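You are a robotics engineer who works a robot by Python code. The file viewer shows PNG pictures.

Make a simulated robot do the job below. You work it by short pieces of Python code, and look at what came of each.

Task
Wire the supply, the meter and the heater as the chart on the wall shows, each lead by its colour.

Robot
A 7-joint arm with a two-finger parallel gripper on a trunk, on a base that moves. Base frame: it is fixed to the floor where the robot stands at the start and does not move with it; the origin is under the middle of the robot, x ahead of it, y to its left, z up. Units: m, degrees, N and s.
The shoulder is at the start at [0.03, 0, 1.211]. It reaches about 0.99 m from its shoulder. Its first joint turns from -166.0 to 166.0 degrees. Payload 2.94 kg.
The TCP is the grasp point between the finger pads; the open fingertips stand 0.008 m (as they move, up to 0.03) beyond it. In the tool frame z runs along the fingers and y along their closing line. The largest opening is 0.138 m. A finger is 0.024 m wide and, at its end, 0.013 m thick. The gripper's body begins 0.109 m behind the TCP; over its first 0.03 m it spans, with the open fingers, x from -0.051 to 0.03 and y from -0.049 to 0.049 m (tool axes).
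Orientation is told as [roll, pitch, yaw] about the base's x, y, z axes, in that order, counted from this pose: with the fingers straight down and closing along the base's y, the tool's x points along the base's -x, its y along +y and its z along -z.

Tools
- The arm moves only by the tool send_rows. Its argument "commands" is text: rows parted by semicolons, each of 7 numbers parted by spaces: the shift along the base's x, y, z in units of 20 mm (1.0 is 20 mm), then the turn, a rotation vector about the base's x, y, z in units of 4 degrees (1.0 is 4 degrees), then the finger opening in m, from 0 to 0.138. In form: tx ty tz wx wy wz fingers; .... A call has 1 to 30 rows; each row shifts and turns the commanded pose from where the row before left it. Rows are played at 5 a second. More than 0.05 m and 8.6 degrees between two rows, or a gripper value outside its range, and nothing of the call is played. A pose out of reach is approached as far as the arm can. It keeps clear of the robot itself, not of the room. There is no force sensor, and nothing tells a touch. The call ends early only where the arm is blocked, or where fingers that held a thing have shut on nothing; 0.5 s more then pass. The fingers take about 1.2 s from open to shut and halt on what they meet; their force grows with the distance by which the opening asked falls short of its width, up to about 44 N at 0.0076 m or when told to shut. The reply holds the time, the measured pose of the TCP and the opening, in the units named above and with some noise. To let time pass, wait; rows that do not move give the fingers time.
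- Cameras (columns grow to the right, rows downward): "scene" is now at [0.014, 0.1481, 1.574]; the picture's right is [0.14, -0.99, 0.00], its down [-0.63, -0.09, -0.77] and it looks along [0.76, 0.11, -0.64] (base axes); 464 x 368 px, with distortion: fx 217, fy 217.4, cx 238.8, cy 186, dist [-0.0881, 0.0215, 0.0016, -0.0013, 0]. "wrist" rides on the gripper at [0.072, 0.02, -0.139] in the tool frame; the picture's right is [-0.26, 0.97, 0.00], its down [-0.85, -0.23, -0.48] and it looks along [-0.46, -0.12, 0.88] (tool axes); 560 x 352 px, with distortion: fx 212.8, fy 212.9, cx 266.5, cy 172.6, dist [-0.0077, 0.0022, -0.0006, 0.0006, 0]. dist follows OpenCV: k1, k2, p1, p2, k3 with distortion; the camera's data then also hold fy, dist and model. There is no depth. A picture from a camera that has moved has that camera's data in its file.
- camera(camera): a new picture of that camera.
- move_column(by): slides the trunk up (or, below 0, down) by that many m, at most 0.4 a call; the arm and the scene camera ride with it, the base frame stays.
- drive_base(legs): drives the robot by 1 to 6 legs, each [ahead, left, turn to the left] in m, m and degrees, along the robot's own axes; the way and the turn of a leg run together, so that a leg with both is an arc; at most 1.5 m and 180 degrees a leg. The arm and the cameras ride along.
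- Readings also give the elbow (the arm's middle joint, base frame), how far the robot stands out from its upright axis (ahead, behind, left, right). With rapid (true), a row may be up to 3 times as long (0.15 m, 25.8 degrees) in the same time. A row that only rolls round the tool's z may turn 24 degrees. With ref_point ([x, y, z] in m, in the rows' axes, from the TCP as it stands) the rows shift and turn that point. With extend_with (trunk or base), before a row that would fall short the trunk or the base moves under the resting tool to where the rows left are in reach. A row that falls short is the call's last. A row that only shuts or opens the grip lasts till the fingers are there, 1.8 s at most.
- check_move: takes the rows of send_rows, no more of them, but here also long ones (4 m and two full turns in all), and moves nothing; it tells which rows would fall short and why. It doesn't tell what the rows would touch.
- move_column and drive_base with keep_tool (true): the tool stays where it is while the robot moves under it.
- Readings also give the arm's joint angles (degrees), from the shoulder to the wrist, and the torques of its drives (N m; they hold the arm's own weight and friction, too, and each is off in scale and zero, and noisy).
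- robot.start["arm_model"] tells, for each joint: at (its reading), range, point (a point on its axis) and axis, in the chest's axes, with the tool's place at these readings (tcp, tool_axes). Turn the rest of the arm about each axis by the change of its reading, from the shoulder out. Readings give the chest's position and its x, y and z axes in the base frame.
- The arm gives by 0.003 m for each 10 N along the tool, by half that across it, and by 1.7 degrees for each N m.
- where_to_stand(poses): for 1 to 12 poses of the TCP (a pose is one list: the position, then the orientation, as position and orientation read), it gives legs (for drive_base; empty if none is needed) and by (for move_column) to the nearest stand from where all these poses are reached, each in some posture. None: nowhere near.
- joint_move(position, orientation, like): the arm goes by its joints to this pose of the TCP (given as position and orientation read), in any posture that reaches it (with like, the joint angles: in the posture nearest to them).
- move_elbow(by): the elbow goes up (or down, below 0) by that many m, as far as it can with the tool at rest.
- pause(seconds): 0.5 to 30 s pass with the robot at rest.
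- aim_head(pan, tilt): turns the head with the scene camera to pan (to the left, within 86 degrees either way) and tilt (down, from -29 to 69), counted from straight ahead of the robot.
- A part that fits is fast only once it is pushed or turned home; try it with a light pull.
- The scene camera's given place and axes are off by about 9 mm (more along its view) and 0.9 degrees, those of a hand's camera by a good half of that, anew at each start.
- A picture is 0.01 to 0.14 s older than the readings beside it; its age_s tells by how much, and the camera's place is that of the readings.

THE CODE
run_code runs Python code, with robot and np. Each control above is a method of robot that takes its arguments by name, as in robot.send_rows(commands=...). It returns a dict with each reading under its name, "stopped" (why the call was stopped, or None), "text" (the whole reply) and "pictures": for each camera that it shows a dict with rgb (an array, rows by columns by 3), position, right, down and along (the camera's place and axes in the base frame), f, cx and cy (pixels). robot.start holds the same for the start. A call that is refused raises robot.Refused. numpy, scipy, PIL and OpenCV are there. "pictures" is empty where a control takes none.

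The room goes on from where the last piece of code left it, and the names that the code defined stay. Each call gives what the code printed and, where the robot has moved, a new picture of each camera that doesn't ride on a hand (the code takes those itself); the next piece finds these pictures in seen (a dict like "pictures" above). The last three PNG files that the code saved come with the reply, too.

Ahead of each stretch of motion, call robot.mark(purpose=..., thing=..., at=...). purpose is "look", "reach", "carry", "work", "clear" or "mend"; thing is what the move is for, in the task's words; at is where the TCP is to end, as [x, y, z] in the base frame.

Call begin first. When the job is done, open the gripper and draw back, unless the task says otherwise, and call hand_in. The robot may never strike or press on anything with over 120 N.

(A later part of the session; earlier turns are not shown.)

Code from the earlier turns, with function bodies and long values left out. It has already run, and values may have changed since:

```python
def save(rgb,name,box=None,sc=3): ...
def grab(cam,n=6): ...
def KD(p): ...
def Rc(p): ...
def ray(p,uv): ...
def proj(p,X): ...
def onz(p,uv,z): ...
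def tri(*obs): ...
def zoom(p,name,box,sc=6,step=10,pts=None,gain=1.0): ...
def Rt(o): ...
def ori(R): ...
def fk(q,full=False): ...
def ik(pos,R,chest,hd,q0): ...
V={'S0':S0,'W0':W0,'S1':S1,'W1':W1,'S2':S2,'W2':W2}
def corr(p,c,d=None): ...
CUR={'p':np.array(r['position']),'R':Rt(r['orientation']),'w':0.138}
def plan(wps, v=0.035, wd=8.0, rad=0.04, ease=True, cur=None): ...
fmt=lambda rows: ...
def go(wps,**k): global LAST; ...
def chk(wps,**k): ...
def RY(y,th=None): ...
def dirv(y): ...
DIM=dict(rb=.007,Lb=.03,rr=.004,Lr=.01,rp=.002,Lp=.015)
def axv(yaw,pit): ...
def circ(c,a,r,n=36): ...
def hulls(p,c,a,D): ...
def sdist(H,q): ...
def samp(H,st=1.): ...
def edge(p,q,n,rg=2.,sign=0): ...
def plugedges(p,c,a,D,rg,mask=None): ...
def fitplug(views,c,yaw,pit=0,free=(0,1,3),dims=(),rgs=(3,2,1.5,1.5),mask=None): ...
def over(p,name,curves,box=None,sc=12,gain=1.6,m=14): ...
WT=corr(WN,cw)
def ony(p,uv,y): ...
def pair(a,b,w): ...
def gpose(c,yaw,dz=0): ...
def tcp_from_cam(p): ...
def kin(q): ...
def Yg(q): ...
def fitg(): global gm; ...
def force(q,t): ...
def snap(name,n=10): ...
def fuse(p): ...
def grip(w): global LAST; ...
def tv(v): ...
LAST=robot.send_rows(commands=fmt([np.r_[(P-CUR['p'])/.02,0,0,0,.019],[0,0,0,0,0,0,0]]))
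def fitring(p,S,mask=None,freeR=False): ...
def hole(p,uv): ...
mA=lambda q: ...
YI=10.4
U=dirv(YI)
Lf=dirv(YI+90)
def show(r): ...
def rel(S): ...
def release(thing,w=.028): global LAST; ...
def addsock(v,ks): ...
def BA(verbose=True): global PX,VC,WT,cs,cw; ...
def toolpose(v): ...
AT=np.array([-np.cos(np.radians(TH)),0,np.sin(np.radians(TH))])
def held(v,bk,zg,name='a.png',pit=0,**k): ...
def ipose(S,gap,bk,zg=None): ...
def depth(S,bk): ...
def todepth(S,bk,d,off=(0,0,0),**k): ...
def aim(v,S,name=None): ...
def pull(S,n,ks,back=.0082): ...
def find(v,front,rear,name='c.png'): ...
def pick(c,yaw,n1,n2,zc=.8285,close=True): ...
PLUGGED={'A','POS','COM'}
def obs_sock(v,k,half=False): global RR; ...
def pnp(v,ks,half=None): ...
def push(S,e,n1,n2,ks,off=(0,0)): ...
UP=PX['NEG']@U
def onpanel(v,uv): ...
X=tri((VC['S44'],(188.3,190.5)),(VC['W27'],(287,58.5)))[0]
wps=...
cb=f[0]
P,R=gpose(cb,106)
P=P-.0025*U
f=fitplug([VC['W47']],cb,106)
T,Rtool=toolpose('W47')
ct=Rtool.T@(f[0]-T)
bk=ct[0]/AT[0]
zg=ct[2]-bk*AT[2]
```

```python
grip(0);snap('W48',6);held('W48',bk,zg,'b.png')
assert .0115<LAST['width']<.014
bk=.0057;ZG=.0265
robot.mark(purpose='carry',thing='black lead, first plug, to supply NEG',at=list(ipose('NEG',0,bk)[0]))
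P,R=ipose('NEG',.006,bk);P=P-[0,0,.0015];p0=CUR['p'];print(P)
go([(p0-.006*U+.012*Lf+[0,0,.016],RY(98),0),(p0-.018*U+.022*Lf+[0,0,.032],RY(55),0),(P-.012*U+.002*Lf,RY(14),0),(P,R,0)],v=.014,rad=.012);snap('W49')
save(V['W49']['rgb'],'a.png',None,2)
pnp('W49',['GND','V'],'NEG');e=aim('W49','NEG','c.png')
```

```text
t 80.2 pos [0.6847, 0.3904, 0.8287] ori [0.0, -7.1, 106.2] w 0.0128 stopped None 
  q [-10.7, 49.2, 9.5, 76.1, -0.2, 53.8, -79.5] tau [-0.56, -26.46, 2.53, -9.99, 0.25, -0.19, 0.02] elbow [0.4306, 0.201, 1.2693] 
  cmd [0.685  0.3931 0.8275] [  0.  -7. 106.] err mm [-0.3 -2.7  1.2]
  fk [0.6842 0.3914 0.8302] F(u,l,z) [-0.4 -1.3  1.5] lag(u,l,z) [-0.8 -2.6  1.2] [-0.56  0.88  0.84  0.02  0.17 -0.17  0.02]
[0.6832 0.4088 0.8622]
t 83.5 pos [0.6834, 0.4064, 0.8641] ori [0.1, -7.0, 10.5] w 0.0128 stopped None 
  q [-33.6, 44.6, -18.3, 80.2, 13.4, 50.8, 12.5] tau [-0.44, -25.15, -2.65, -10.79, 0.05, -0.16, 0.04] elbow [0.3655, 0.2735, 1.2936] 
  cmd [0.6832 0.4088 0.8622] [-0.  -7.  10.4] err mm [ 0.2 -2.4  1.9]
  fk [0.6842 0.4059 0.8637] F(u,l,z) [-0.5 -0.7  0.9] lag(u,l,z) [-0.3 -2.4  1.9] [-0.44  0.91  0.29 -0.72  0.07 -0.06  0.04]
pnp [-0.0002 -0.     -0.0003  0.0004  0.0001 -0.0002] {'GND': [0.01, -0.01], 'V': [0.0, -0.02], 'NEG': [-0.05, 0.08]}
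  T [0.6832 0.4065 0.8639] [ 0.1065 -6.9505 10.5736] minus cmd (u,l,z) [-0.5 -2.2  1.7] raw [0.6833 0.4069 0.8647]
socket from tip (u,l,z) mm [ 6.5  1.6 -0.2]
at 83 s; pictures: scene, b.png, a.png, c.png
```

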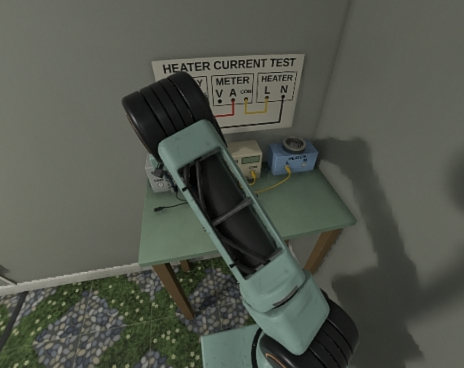

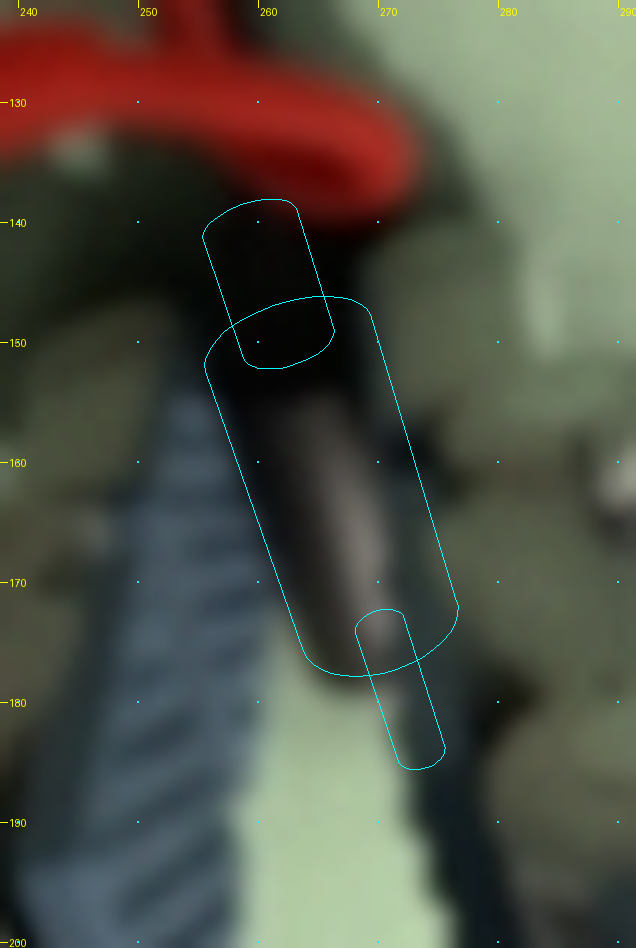

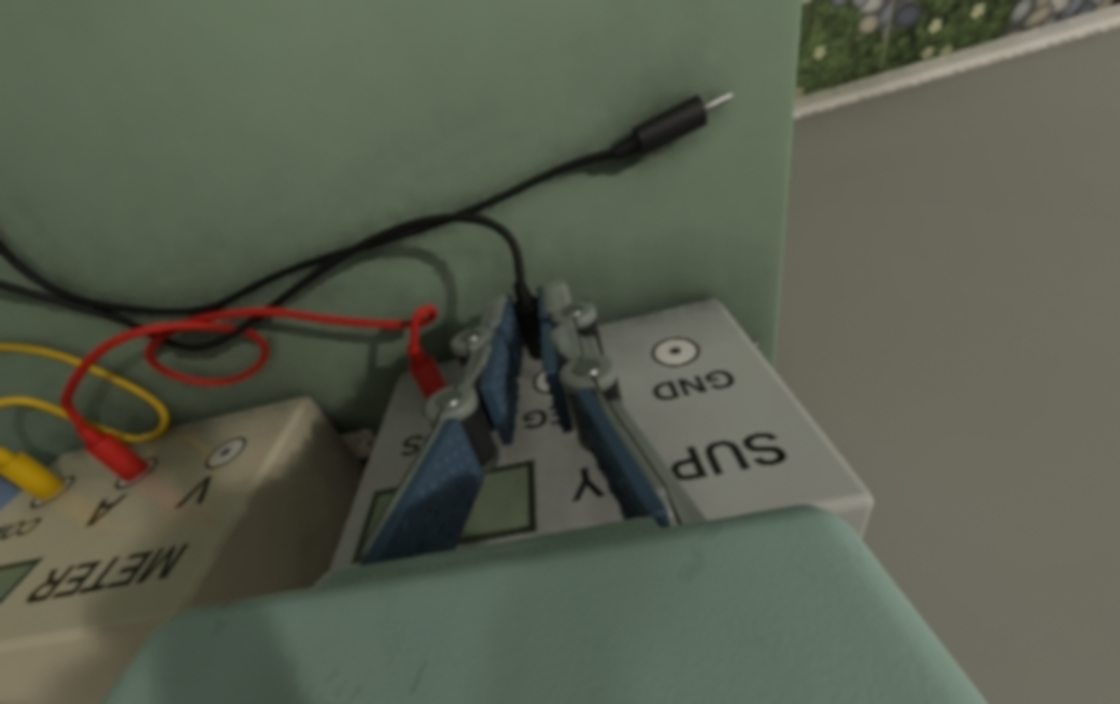

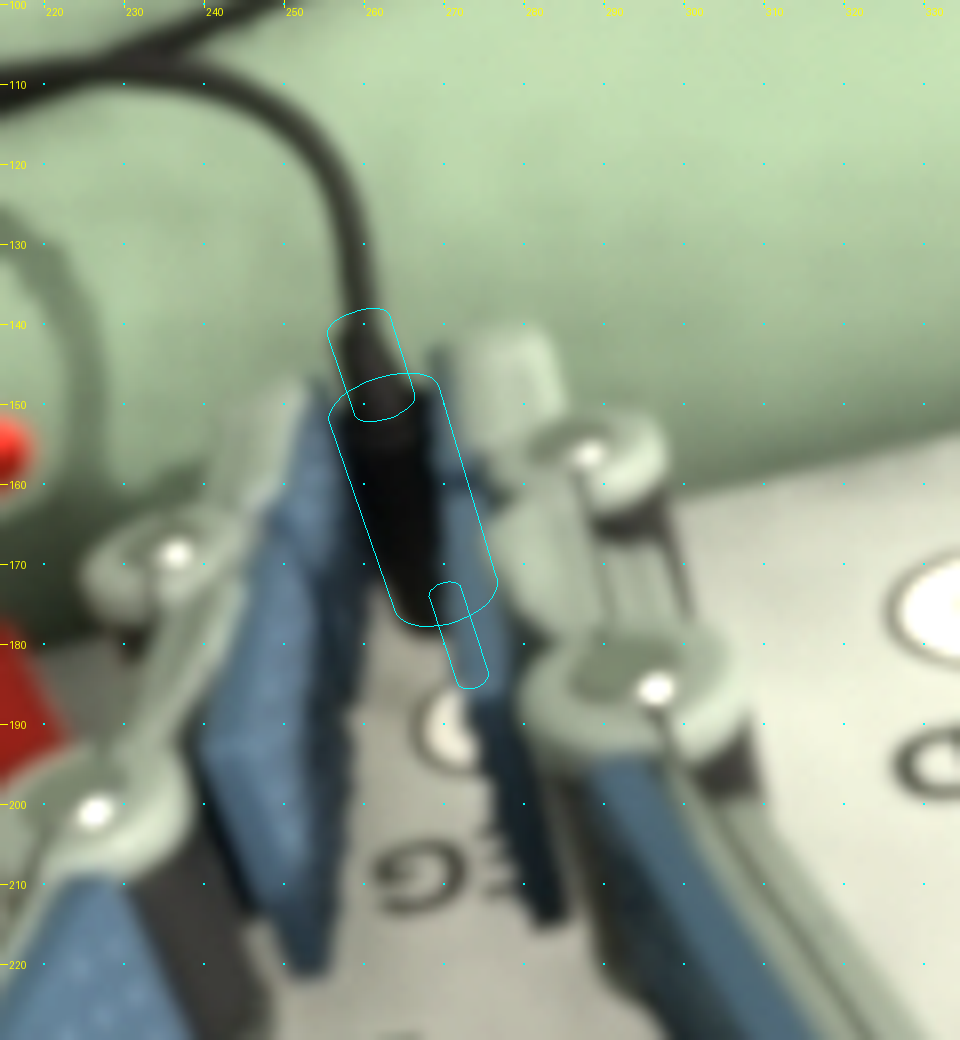

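```python
bk=.0064;ZG=.0262;e=aim('W49','NEG')
robot.mark(purpose='work',thing='black plug into supply NEG',at=list(ipose('NEG',-.0133,bk)[0]))
go([(CUR['p']+(e[0]-.0016)*U+(e[1]+.0003)*Lf+[0,0,e[2]],RY(YI),0)],v=.004,ease=False);snap('W50',8)
pnp('W50',['GND','V'],'NEG');e=aim('W50','NEG')
if abs(e[1]+.0003)<.001 and abs(e[2])<.001:
    e=push('NEG',e,'W51','W52',['GND','V'],(e[1]+.0003,e[2]))
```

```text
socket from tip (u,l,z) mm [ 5.8  1.6 -0.4]
t 84.1 pos [0.6879, 0.4099, 0.863] ori [0.0, -7.0, 10.6] w 0.0128 stopped None 
  q [-33.4, 45.4, -18.2, 78.9, 13.4, 51.3, 12.5] tau [0.13, -25.85, -2.06, -10.59, 0.13, -0.4, -0.03] elbow [0.3689, 0.2752, 1.2928] 
  cmd [0.687  0.4114 0.8618] [-0.  -7.  10.4] err mm [ 0.9 -1.5  1.2]
  fk [0.6882 0.4085 0.8623] F(u,l,z) [-1.1 -1.1  1.2] lag(u,l,z) [ 0.6 -1.7  1.2] [ 0.13  0.47  0.89 -0.48  0.15 -0.3  -0.03]
pnp [-0.0003 -0.0004 -0.0001  0.0002  0.0001 -0.0001] {'GND': [0.02, 0.01], 'V': [0.0, -0.01], 'NEG': [-0.08, -0.01]}
  T [0.6871 0.4093 0.8629] [ 0.0458 -6.9079 10.6402] minus cmd (u,l,z) [-0.3 -2.1  1.1] raw [0.6864 0.4091 0.863 ]
socket from tip (u,l,z) mm [ 1.5 -0.4  0.6]
t 84.8 pos [0.6929, 0.4112, 0.8624] ori [-0.1, -6.8, 10.5] w 0.0128 stopped None 
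  q [-33.0, 46.4, -18.2, 76.8, 13.4, 52.7, 12.8] tau [-0.76, -26.05, -1.86, -14.24, 0.26, -2.18, -0.01] elbow [0.3695, 0.278, 1.2857] 
  cmd [0.6939 0.4126 0.8624] [-0.  -7.  10.4] err mm [-1.  -1.4 -0. ]
  fk [0.6934 0.4098 0.8638] F(u,l,z) [-7.7 -4.   2.6] lag(u,l,z) [-1.2 -1.2 -0. ] [-0.76  0.61  1.11 -4.05  0.28 -2.09 -0.01]
pnp [-0.0001 -0.0002  0.0007 -0.     -0.     -0.0001] {'GND': [0.0, 0.0], 'V': [-0.0, -0.0]}
  T [0.6923 0.4104 0.8635] [-0.1142 -6.7241 10.4849] minus cmd (u,l,z) [-2.  -1.9  1. ] raw [0.691  0.4093 0.8638]
socket from tip (u,l,z) mm [-3.7 -0.4  0.1]
t 85.6 pos [0.7007, 0.4128, 0.8631] ori [-0.1, -6.4, 10.5] w 0.0128 stopped None 
  q [-32.1, 48.1, -17.9, 73.6, 13.5, 54.6, 12.6] tau [0.87, -27.0, -3.83, -16.57, 0.02, -5.09, -0.07] elbow [0.3782, 0.2756, 1.2762] 
  cmd [0.7072 0.4151 0.8624] [-0.  -7.  10.4] err mm [-6.5 -2.3  0.7]
  fk [0.7015 0.4133 0.8634] F(u,l,z) [-18.7  -4.8   5.7] lag(u,l,z) [-6.8 -1.1  0.7] [ 0.87  0.21 -0.88 -6.27  0.04 -5.   -0.07]
pnp [ 0.0005 -0.0007  0.0001  0.0005  0.     -0.0009] {'GND': [0.0, 0.03], 'V': [-0.01, -0.03]}
  T [0.7012 0.412  0.8635] [-0.0586 -6.3395 10.4716] minus cmd (u,l,z) [-6.4 -2.   1.1] raw [0.7008 0.4122 0.8644]
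socket from tip (u,l,z) mm [-12.6  -0.3   0.3]
at 86 s; pictures: scene, c.png
```

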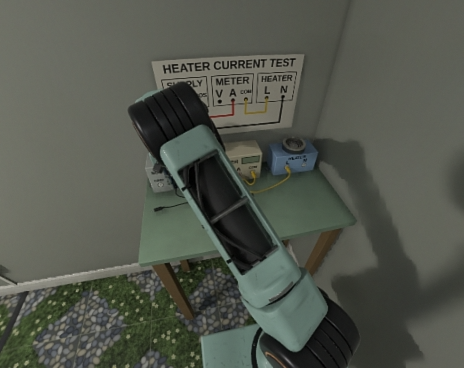

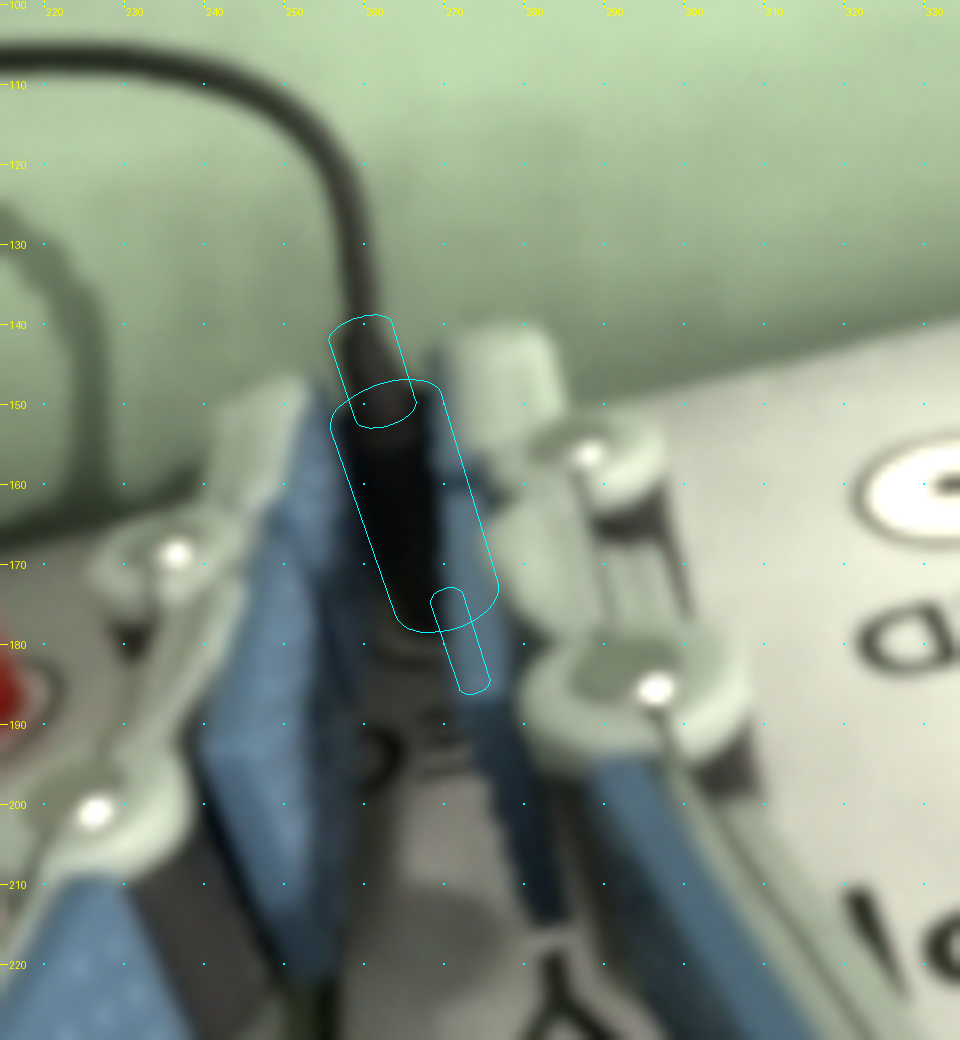

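```python
e2=pull('NEG','W53',['GND','V'],.0087);print(fitring(VC['W52'],PX['GND'])[0],fitring(VC['W53'],PX['GND'])[0])
f=find('W49',(350,55.5),(320,69),None);f=fitplug([VC['W53']],f[0],f[1]);print(f)
over(VC['W53'],'c.png',hulls(VC['W53'],f[0],axv(f[1],0),DIM)[:3],m=20,gain=2)
snap('W54',12);save(V['W54']['rgb'],'a.png',None,2);zoom(V['W54'],'b.png',(0,70,240,220),5,gain=2.2)
```

```text
t 86.0 pos [0.7009, 0.4124, 0.8628] ori [0.1, -7.4, 10.6] w 0.0128 stopped None 
  q [-32.5, 47.0, -18.0, 75.8, 13.4, 52.3, 12.5] tau [-1.89, -25.73, -1.1, -8.52, 0.25, 1.13, 0.04] elbow [0.3776, 0.2773, 1.2812] 
  cmd [0.6986 0.4135 0.8624] [-0.  -7.  10.4] err mm [ 2.3 -1.1  0.4]
  fk [0.7004 0.4115 0.8621] F(u,l,z) [ 4.8 -0.8  0.6] lag(u,l,z) [ 2.1 -1.5  0.4] [-1.89  1.14  1.85  1.71  0.27  1.24  0.04]
pnp [-0.     -0.0004 -0.      0.0003  0.0001 -0.0006] {'GND': [0.0, 0.02], 'V': [-0.01, -0.02]}
  T [0.7008 0.4117 0.8631] [ 0.1102 -7.3633 10.5703] minus cmd (u,l,z) [ 1.9 -2.2  0.6] raw [0.7007 0.4114 0.8637]
socket from tip (u,l,z) mm [-12.7  -0.3   0.2]
[333.5578 160.4665] [333.5608 160.4926]
init [0.6195 0.4729 0.8044] 108.5 fit (array([0.6198, 0.4722, 0.8044]), np.float64(110.01388760485868), np.float64(0.0), array([], dtype=float64), np.float64(0.34), 100)
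(array([0.62  , 0.4722, 0.8044]), np.float64(110.44060227174022), np.float64(0.0), array([], dtype=float64), np.float64(0.26), 87)
at 86 s; pictures: scene, c.png, a.png, b.png
```

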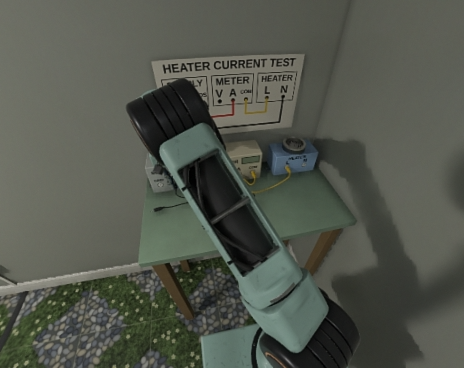

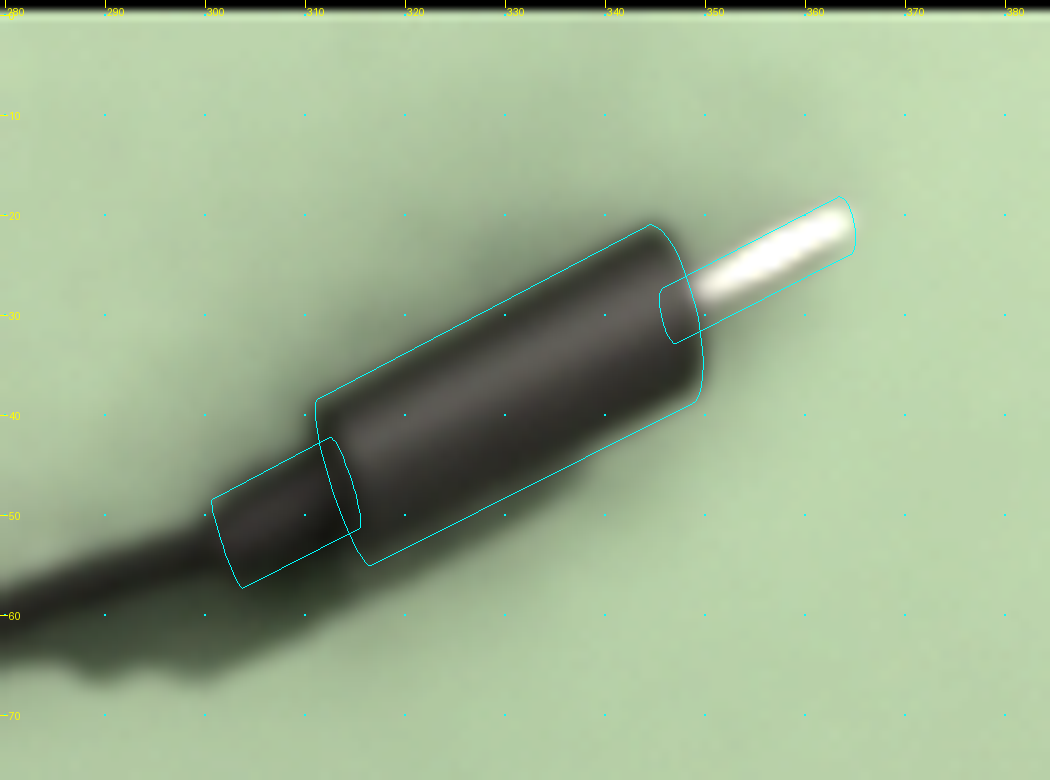

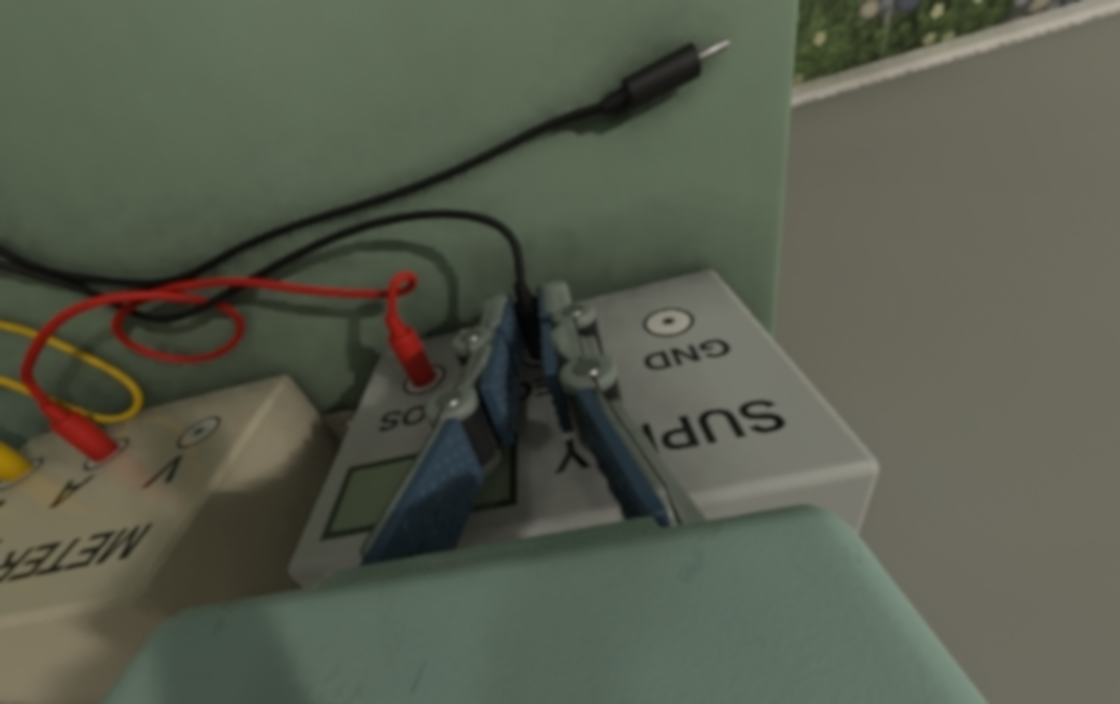

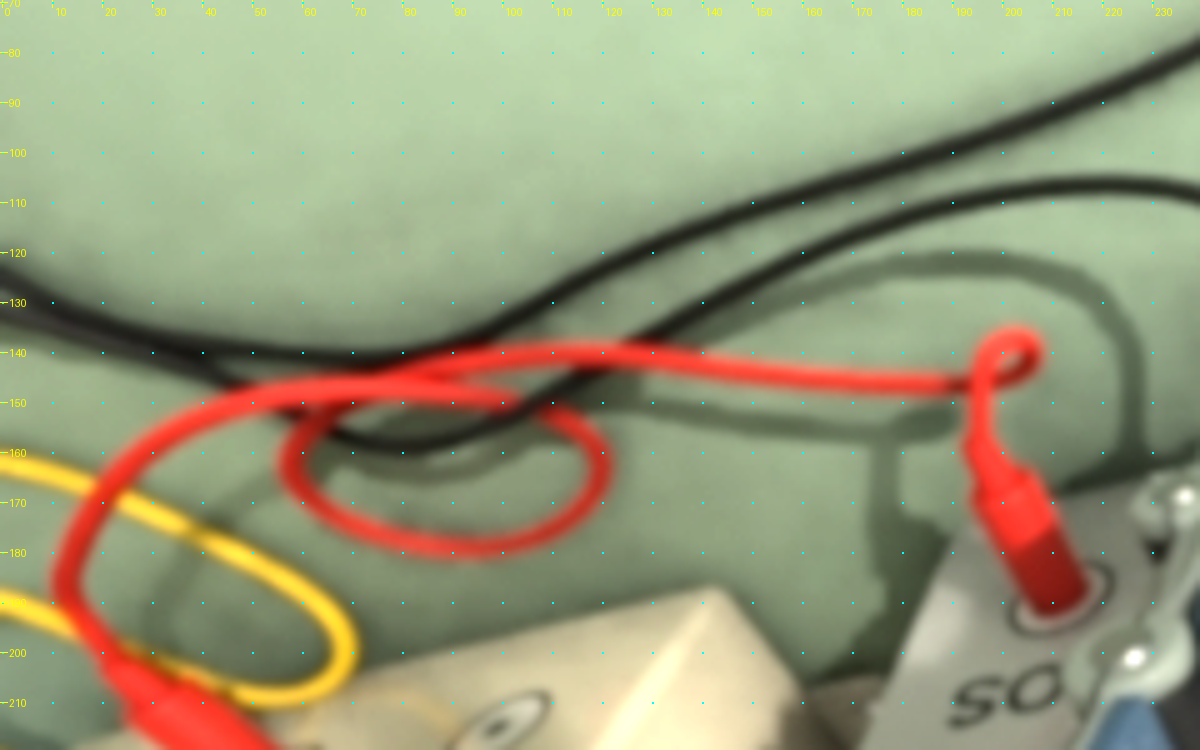

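```python
PLUGGED.add('NEG')
release('black plug in supply NEG',.025)
cb=f[0];P,R=gpose(cb,110.3)
robot.mark(purpose='reach',thing='black lead, second plug',at=list(P))
wps=[(CUR['p']-.005*U+[0,0,.035],RY(YI+3),.025),([.66,.445,.895],RY(60),.025),(P+[0,.001,.03],R,.025)]
go(wps,v=.03,rad=.02);snap('W55')
save(V['W55']['rgb'],'a.png',None,2)
f=fitplug([VC['W55']],cb,110.3,rgs=(4,3,2,1.5));print(f)
over(VC['W55'],'c.png',hulls(VC['W55'],f[0],axv(f[1],0),DIM)[:3],m=25,gain=2)
```

```text
w 0.0244
t 90.0 pos [0.6245, 0.4647, 0.8609] ori [0.0, -7.1, 110.4] w 0.0244 stopped None 
  q [-20.0, 44.7, 8.9, 78.9, 0.6, 54.9, -74.7] tau [0.06, -25.92, 2.25, -10.36, 0.24, -0.2, 0.02] elbow [0.3943, 0.2337, 1.2935] 
  cmd [0.6228 0.4655 0.8594] [  0.   -7.  110.3] err mm [ 1.7 -0.8  1.5]
  fk [0.6225 0.4647 0.8594] F(u,l,z) [-0.3 -1.   0.9] lag(u,l,z) [ 1.5 -1.1  1.5] [ 0.06  0.58  0.75 -0.16  0.16 -0.17  0.02]
(array([0.6189, 0.4735, 0.8044]), np.float64(112.20881574458197), np.float64(0.0), array([], dtype=float64), np.float64(0.31), 56)
at 90 s; pictures: scene, a.png, c.png
```

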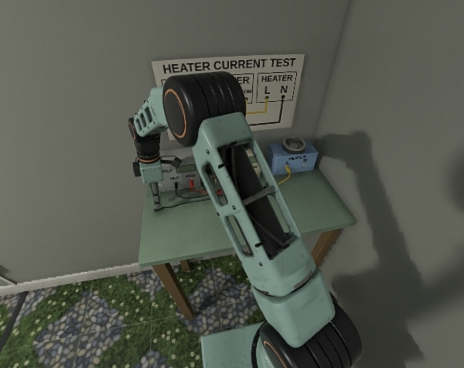

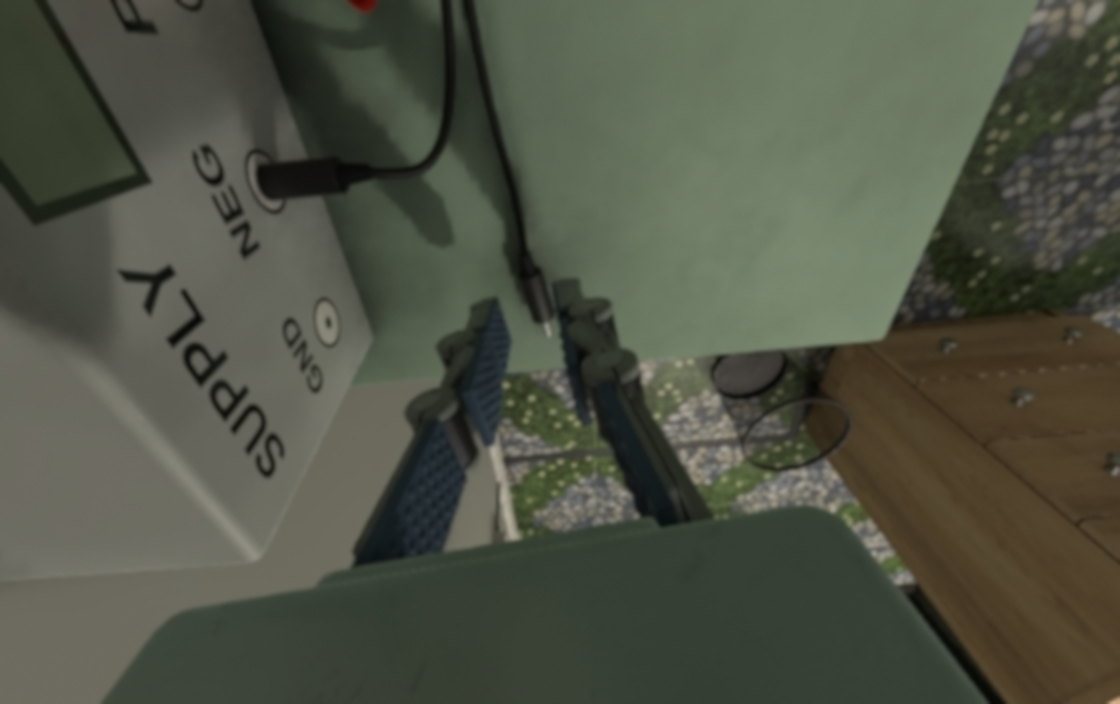

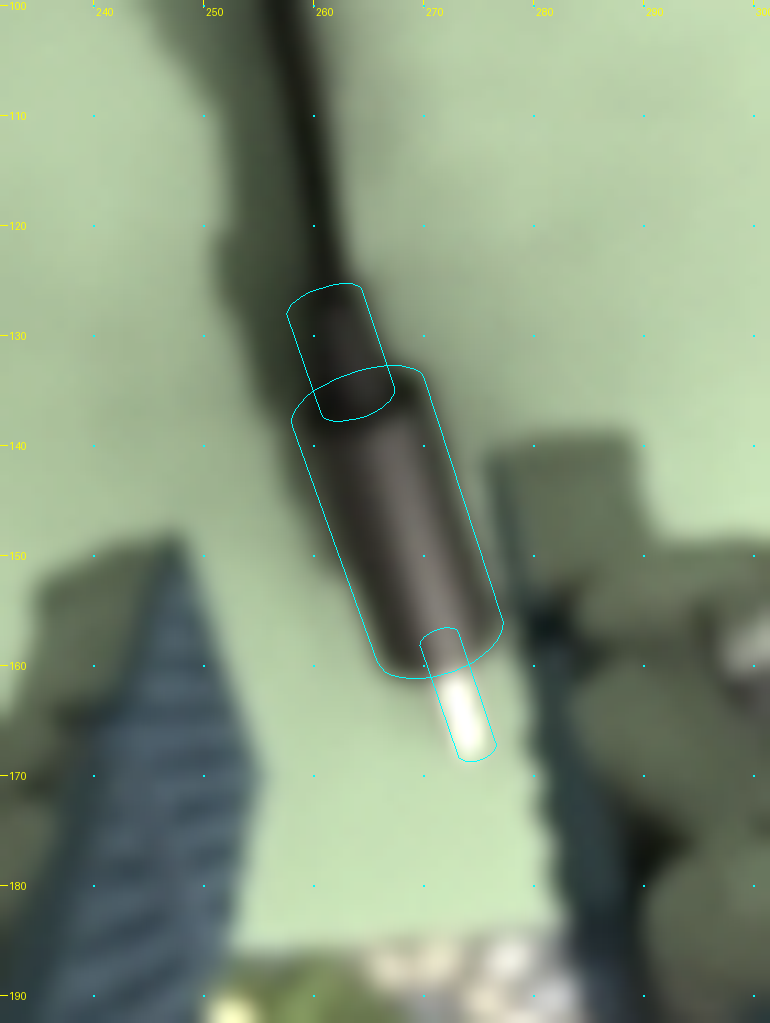

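```python
bk,zg=pick([.6183,.474],111,'W56','W57',zc=.8283)
held('W56',bk,zg,'a.png');held('W57',bk,zg,'b.png')
for v in('W56','W57'):pnp(v,['GND','NEG'])
P,R=ipose('N',.006,bk);p0=CUR['p']
wpsA=[(p0+[.002,-.012,.06],RY(102),0),([.635,.36,.96],RY(60),0),([.67,.15,.98],RY(15),0),([.70,0.0,.95],RY(YI-8),0)]
chk(wpsA+[(P-.03*U+.01*Lf+[0,0,.01],RY(YI-3),0),(P,R,0)],v=.04)
```

```text
t 91.0 pos [0.621, 0.4679, 0.8306] ori [0.1, -7.0, 111.2] w 0.0218 stopped None 
  q [-20.1, 47.2, 9.1, 79.7, 0.1, 51.6, -75.2] tau [-0.01, -25.34, 2.1, -8.91, 0.21, 0.15, 0.02] elbow [0.401, 0.2397, 1.2811] 
  cmd [0.6212 0.4664 0.8283] [  0.  -7. 111.] err mm [-0.2  1.5  2.3]
  fk [0.6212 0.4664 0.8312] F(u,l,z) [ 0.9 -0.4  2.1] lag(u,l,z) [0.  1.6 2.3] [-0.01  1.41  0.5   0.96  0.13  0.18  0.02]
in tool [-0.0039  0.0003  0.0269] bk 0.003928275860307365 zg 0.026421656204271584 (np.float64(115.51803896697535), np.float64(0.0), array([], dtype=float64), np.float64(0.43), 54)
t 91.9 pos [0.6214, 0.466, 0.8294] ori [0.1, -6.9, 111.2] w 0.0127 stopped None 
  q [-20.2, 47.2, 9.1, 79.8, 0.1, 51.5, -75.2] tau [-0.24, -26.07, 2.31, -10.53, 0.19, -0.17, -0.01] elbow [0.3998, 0.2436, 1.2783] 
  cmd [0.6212 0.4664 0.8283] [  0.  -7. 111.] err mm [ 0.2 -0.4  1.1]
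  fk [0.6204 0.4672 0.8305] F(u,l,z) [-0.4 -1.1  0.7] lag(u,l,z) [ 0.1 -0.4  1.1] [-0.24  0.67  0.71 -0.67  0.11 -0.14 -0.01]
pnp [ 0.0069  0.0046 -0.0078 -0.001  -0.0002  0.0016] {'GND': [0.12, -0.11], 'NEG': [-0.51, 0.29]}
  T [0.628  0.4717 0.8227] [  0.0448  -6.8568 111.2991] minus cmd (u,l,z) [ 7.6  4.1 -5.6] raw [0.6215 0.4659 0.8307]
pnp [ 0.0016 -0.0004 -0.0001  0.0004 -0.     -0.0008] {'GND': [-0.07, 0.02], 'NEG': [0.15, -0.06]}
  T [0.6229 0.4656 0.8293] [  0.0614  -6.9077 111.1622] minus cmd (u,l,z) [ 1.5 -1.1  1. ] raw [0.6209 0.4656 0.8295]
22 every row is in reach
at 92 s; pictures: scene, a.png, b.png
```

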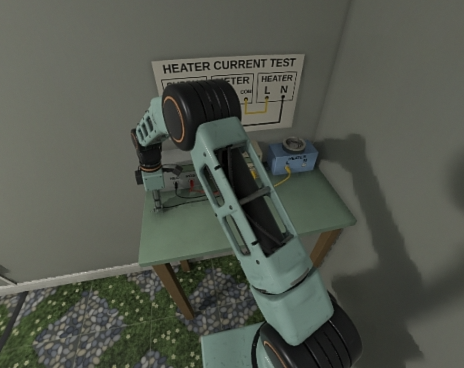

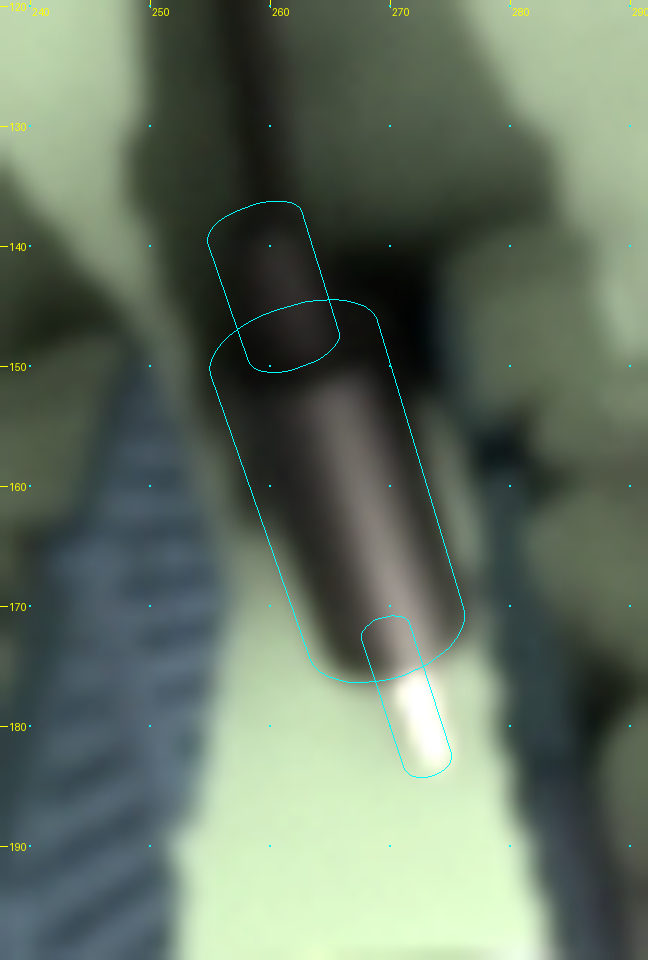

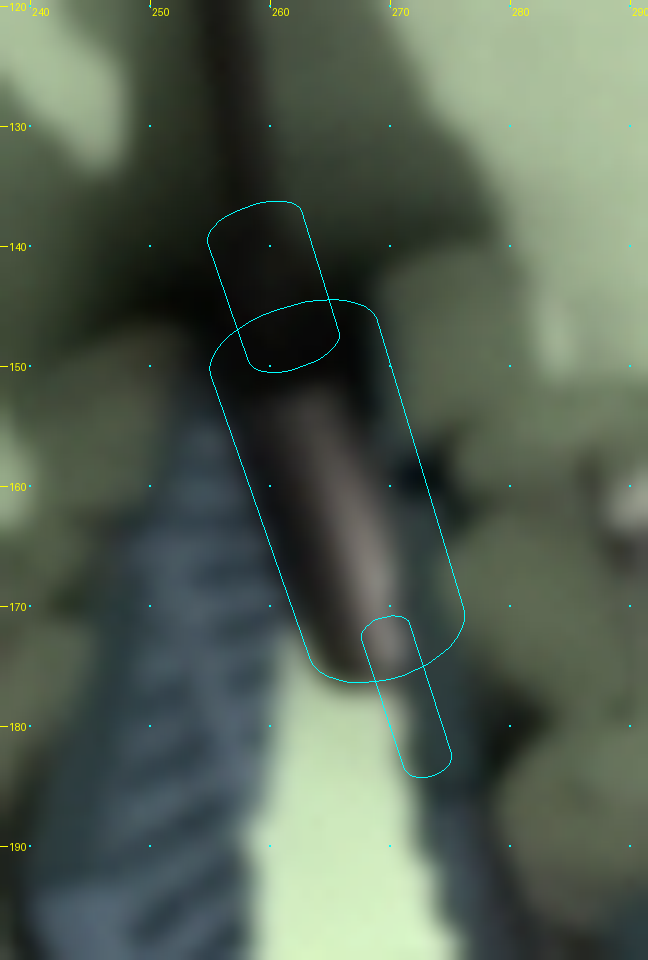

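```python
bk=.0042;ZG=.0263
robot.mark(purpose='carry',thing='black lead, second plug, to heater N',at=list(ipose('N',0,bk)[0]))
go(wpsA,v=.032,rad=.04);snap('W58',8);snap('S58',6)
save(V['W58']['rgb'],'a.png',None,2);zoom(V['S58'],'b.png',(135,110,335,270),5,gain=1.4)
```

```text
t 96.3 pos [0.6996, -0.0017, 0.9514] ori [-0.3, -6.8, 2.4] w 0.0127 stopped None 
  q [4.4, 29.1, -21.9, 91.8, 14.8, 54.9, -23.7] tau [-0.74, -21.95, -2.12, -10.74, 0.06, -0.35, 0.05] elbow [0.3606, 0.0984, 1.361] 
  cmd [0.7  0.   0.95] [ 0.  -7.   2.4] err mm [-0.4 -1.7  1.4]
  fk [ 0.6986 -0.003   0.9523] F(u,l,z) [-1.  -0.1  0.2] lag(u,l,z) [-0.7 -1.6  1.4] [-0.74 -0.15  0.34 -0.22  0.03 -0.26  0.05]
at 97 s; pictures: scene, a.png, b.png
```

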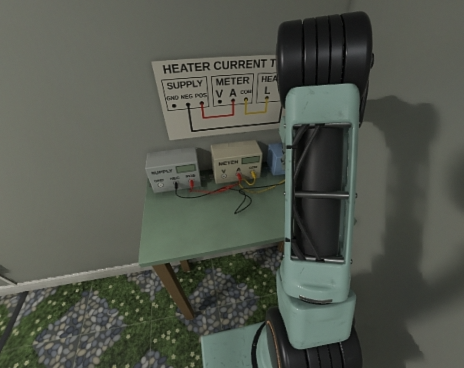

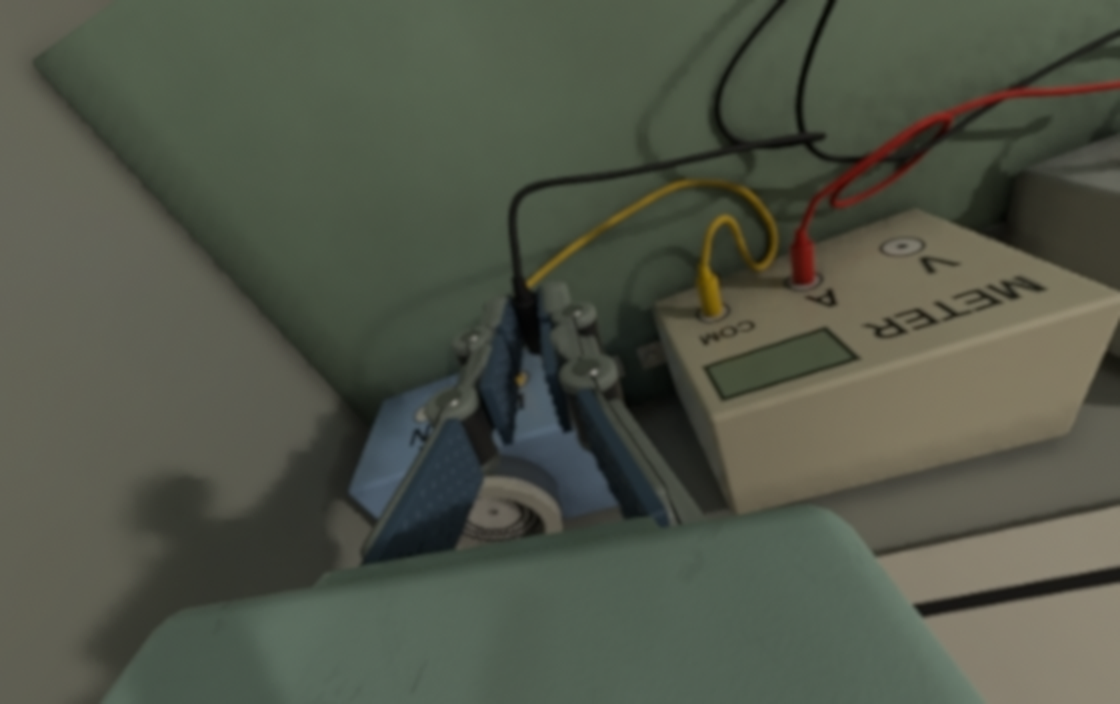

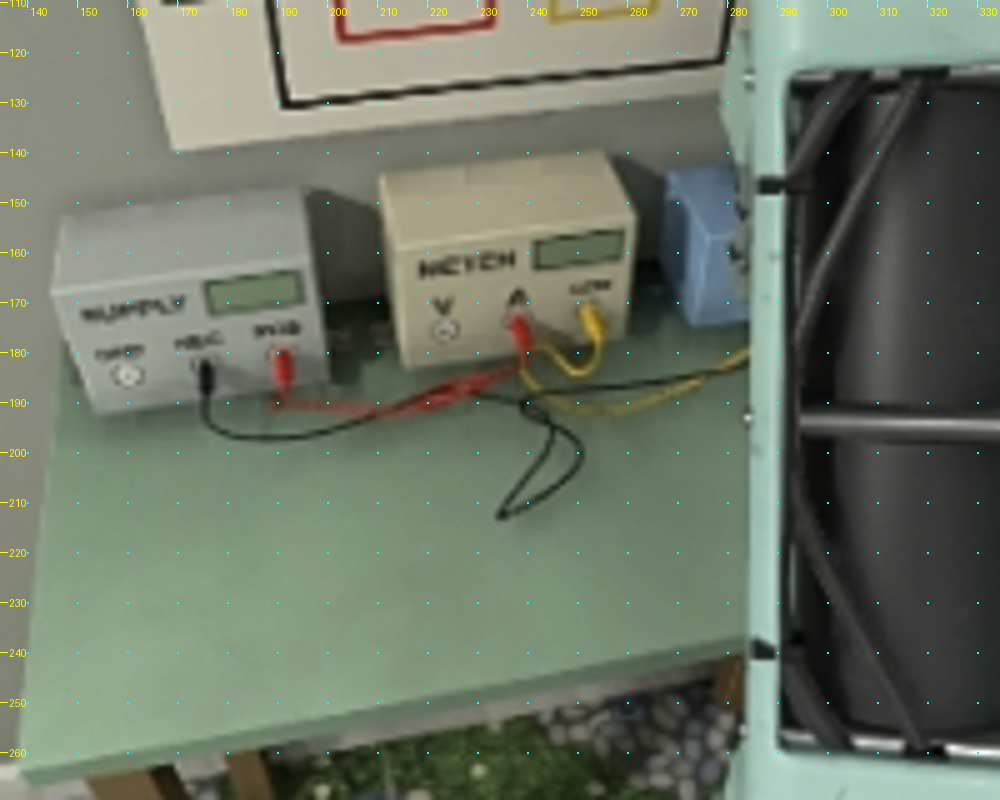

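```python
P,R=ipose('N',.006,bk);P=P+.001*Lf-[0,0,.0005]
go([(P-.05*U+.025*Lf+[0,0,.03],RY(YI-3),0),(P-.02*U+[0,0,.004],RY(YI),0),(P,R,0)],v=.024,rad=.02);snap('W59')
save(V['W59']['rgb'],'a.png',None,2)
pnp('W59',['L'],'N');e=aim('W59','N','c.png');print(proj(VC['W59'],PX['COM']))
```

```text
t 98.8 pos [0.7834, -0.1242, 0.8653] ori [-0.3, -7.3, 10.4] w 0.0127 stopped None 
  q [21.0, 52.5, -17.7, 64.8, 20.6, 59.1, -41.6] tau [-0.72, -28.46, -2.0, -11.03, 0.19, -0.36, -0.01] elbow [0.4544, 0.0243, 1.2506] 
  cmd [ 0.7822 -0.1224  0.8631] [-0.  -7.  10.4] err mm [ 1.2 -1.8  2.2]
  fk [ 0.7821 -0.1234  0.8655] F(u,l,z) [-1.5 -0.1  0.6] lag(u,l,z) [ 0.8 -2.   2.2] [-0.72  0.13  0.85 -0.43  0.13 -0.28 -0.01]
pnp [-0.0019 -0.0012 -0.0006 -0.0004  0.0002  0.0003] {'L': [-0.01, -0.14], 'N': [-0.01, 0.12]}
  T [ 0.781  -0.1253  0.8647] [-0.2972 -7.2561 10.3848] minus cmd (u,l,z) [-1.7 -2.6  1.7] raw [ 0.7819 -0.1238  0.8655]
socket from tip (u,l,z) mm [ 7.6  1.4 -1.3]
[535.8315 129.0038]
at 99 s; pictures: scene, a.png, c.png
```

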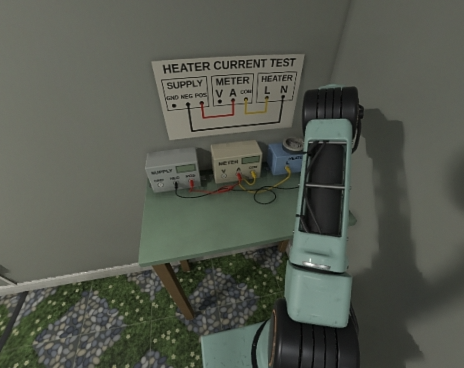

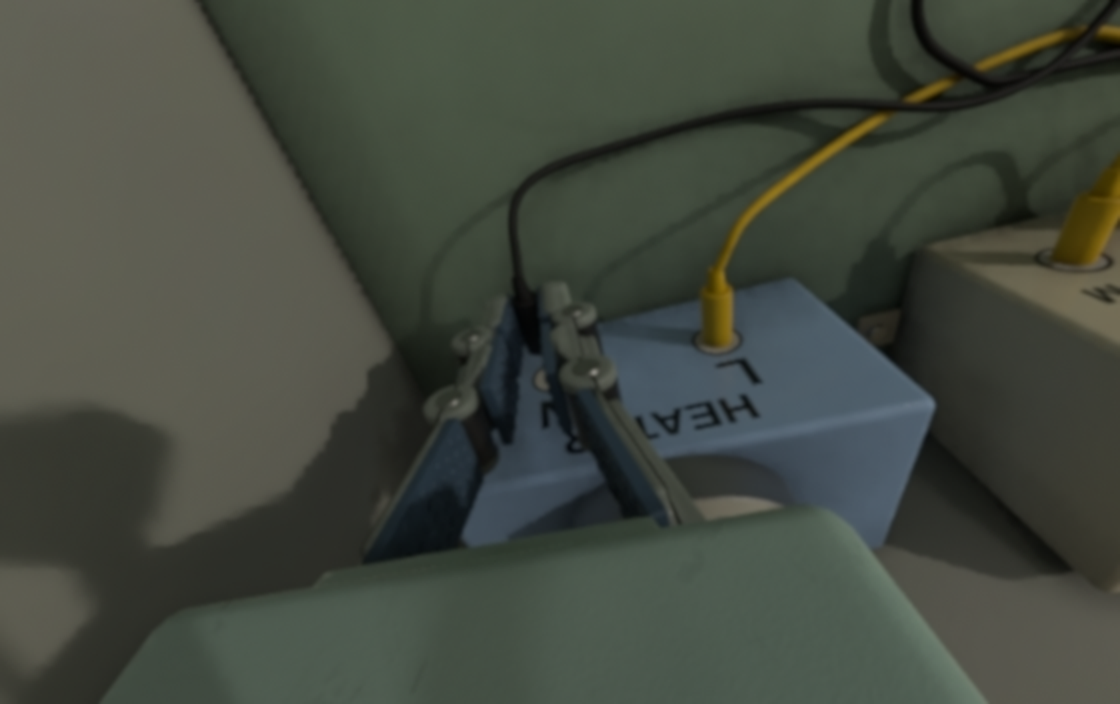

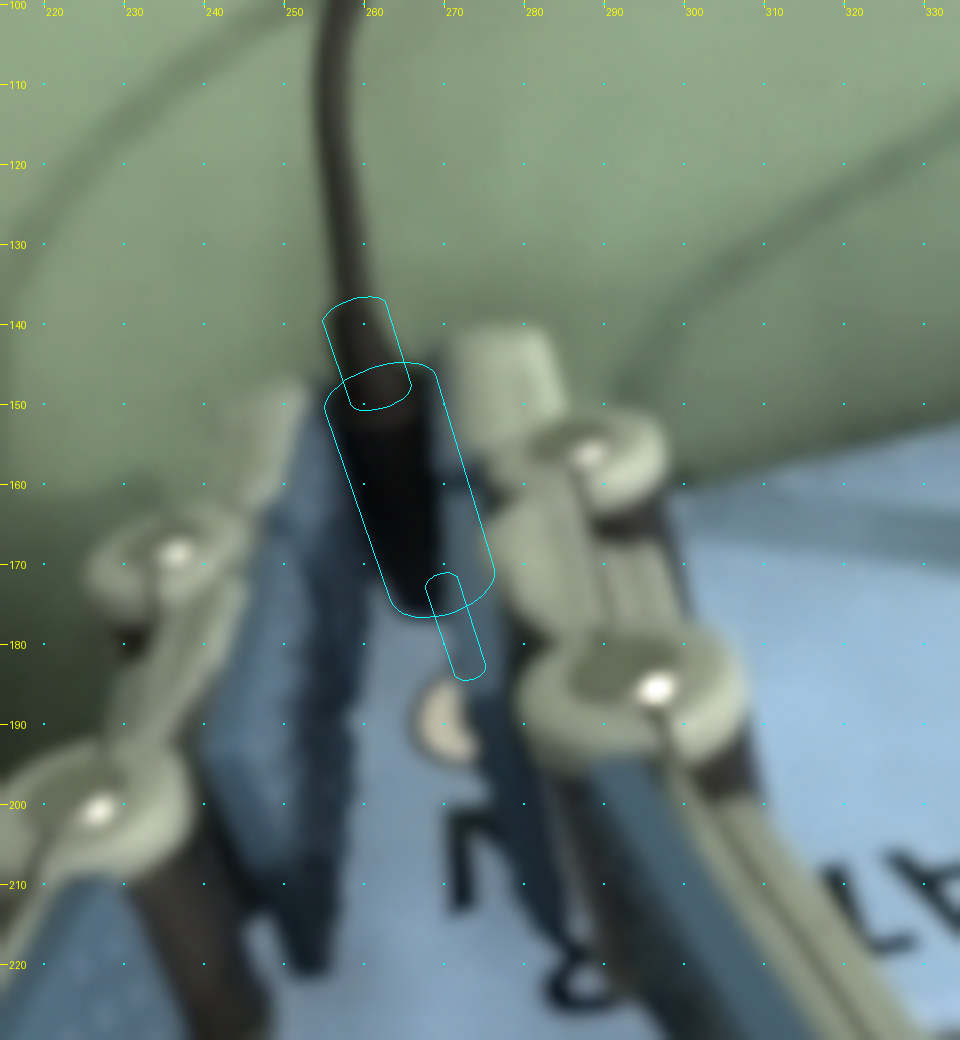

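```python
pnp('W59',['L','COM'],'N');e=aim('W59','N')
assert .005<e[0]<.01 and abs(e[1])<.003 and abs(e[2])<.003
robot.mark(purpose='work',thing='black plug into heater N',at=list(ipose('N',-.0133,bk)[0]))
go([(CUR['p']+(e[0]-.0016)*U+(e[1]+.0003)*Lf+[0,0,e[2]],RY(YI),0)],v=.004,ease=False);snap('W60',10)
pnp('W60',['L','COM'],'N');e=aim('W60','N')
if abs(e[1]+.0003)<.001 and abs(e[2])<.001:
    e=push('N',e,'W61','W62',['L','COM'],(e[1]+.0003,e[2]))
```

```text
pnp [-0.002  -0.0013 -0.0005 -0.      0.0002  0.0001] {'L': [-0.08, -0.18], 'COM': [0.03, 0.03], 'N': [0.03, 0.1]}
  T [ 0.7809 -0.1253  0.8649] [-0.2751 -7.2567 10.3721] minus cmd (u,l,z) [-1.8 -2.6  1.8] raw [ 0.7819 -0.1238  0.8655]
socket from tip (u,l,z) mm [ 7.7  1.4 -1.5]
t 99.6 pos [0.7888, -0.1203, 0.8622] ori [-0.3, -7.2, 10.4] w 0.0127 stopped None 
  q [20.7, 53.6, -17.6, 63.1, 20.5, 59.7, -40.8] tau [-0.26, -28.55, -2.11, -10.78, 0.2, -0.39, 0.0] elbow [0.4591, 0.025, 1.2444] 
  cmd [ 0.7879 -0.1197  0.8616] [-0.  -7.  10.4] err mm [ 0.9 -0.6  0.6]
  fk [ 0.7886 -0.1191  0.8627] F(u,l,z) [-1.5  0.1  1.1] lag(u,l,z) [ 0.8 -0.8  0.6] [-0.26  0.32  0.72 -0.15  0.14 -0.31  0.  ]
pnp [-0.0011 -0.0013 -0.     -0.0005  0.     -0.0002] {'L': [0.12, -0.18], 'COM': [-0.03, 0.03], 'N': [-0.11, 0.12]}
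  T [ 0.7876 -0.1214  0.8622] [-0.2993 -7.1719 10.3893] minus cmd (u,l,z) [-0.6 -1.6  0.6] raw [ 0.7885 -0.1194  0.8623]
socket from tip (u,l,z) mm [ 0.4 -1.3  1.3]
at 100 s; pictures: scene
```

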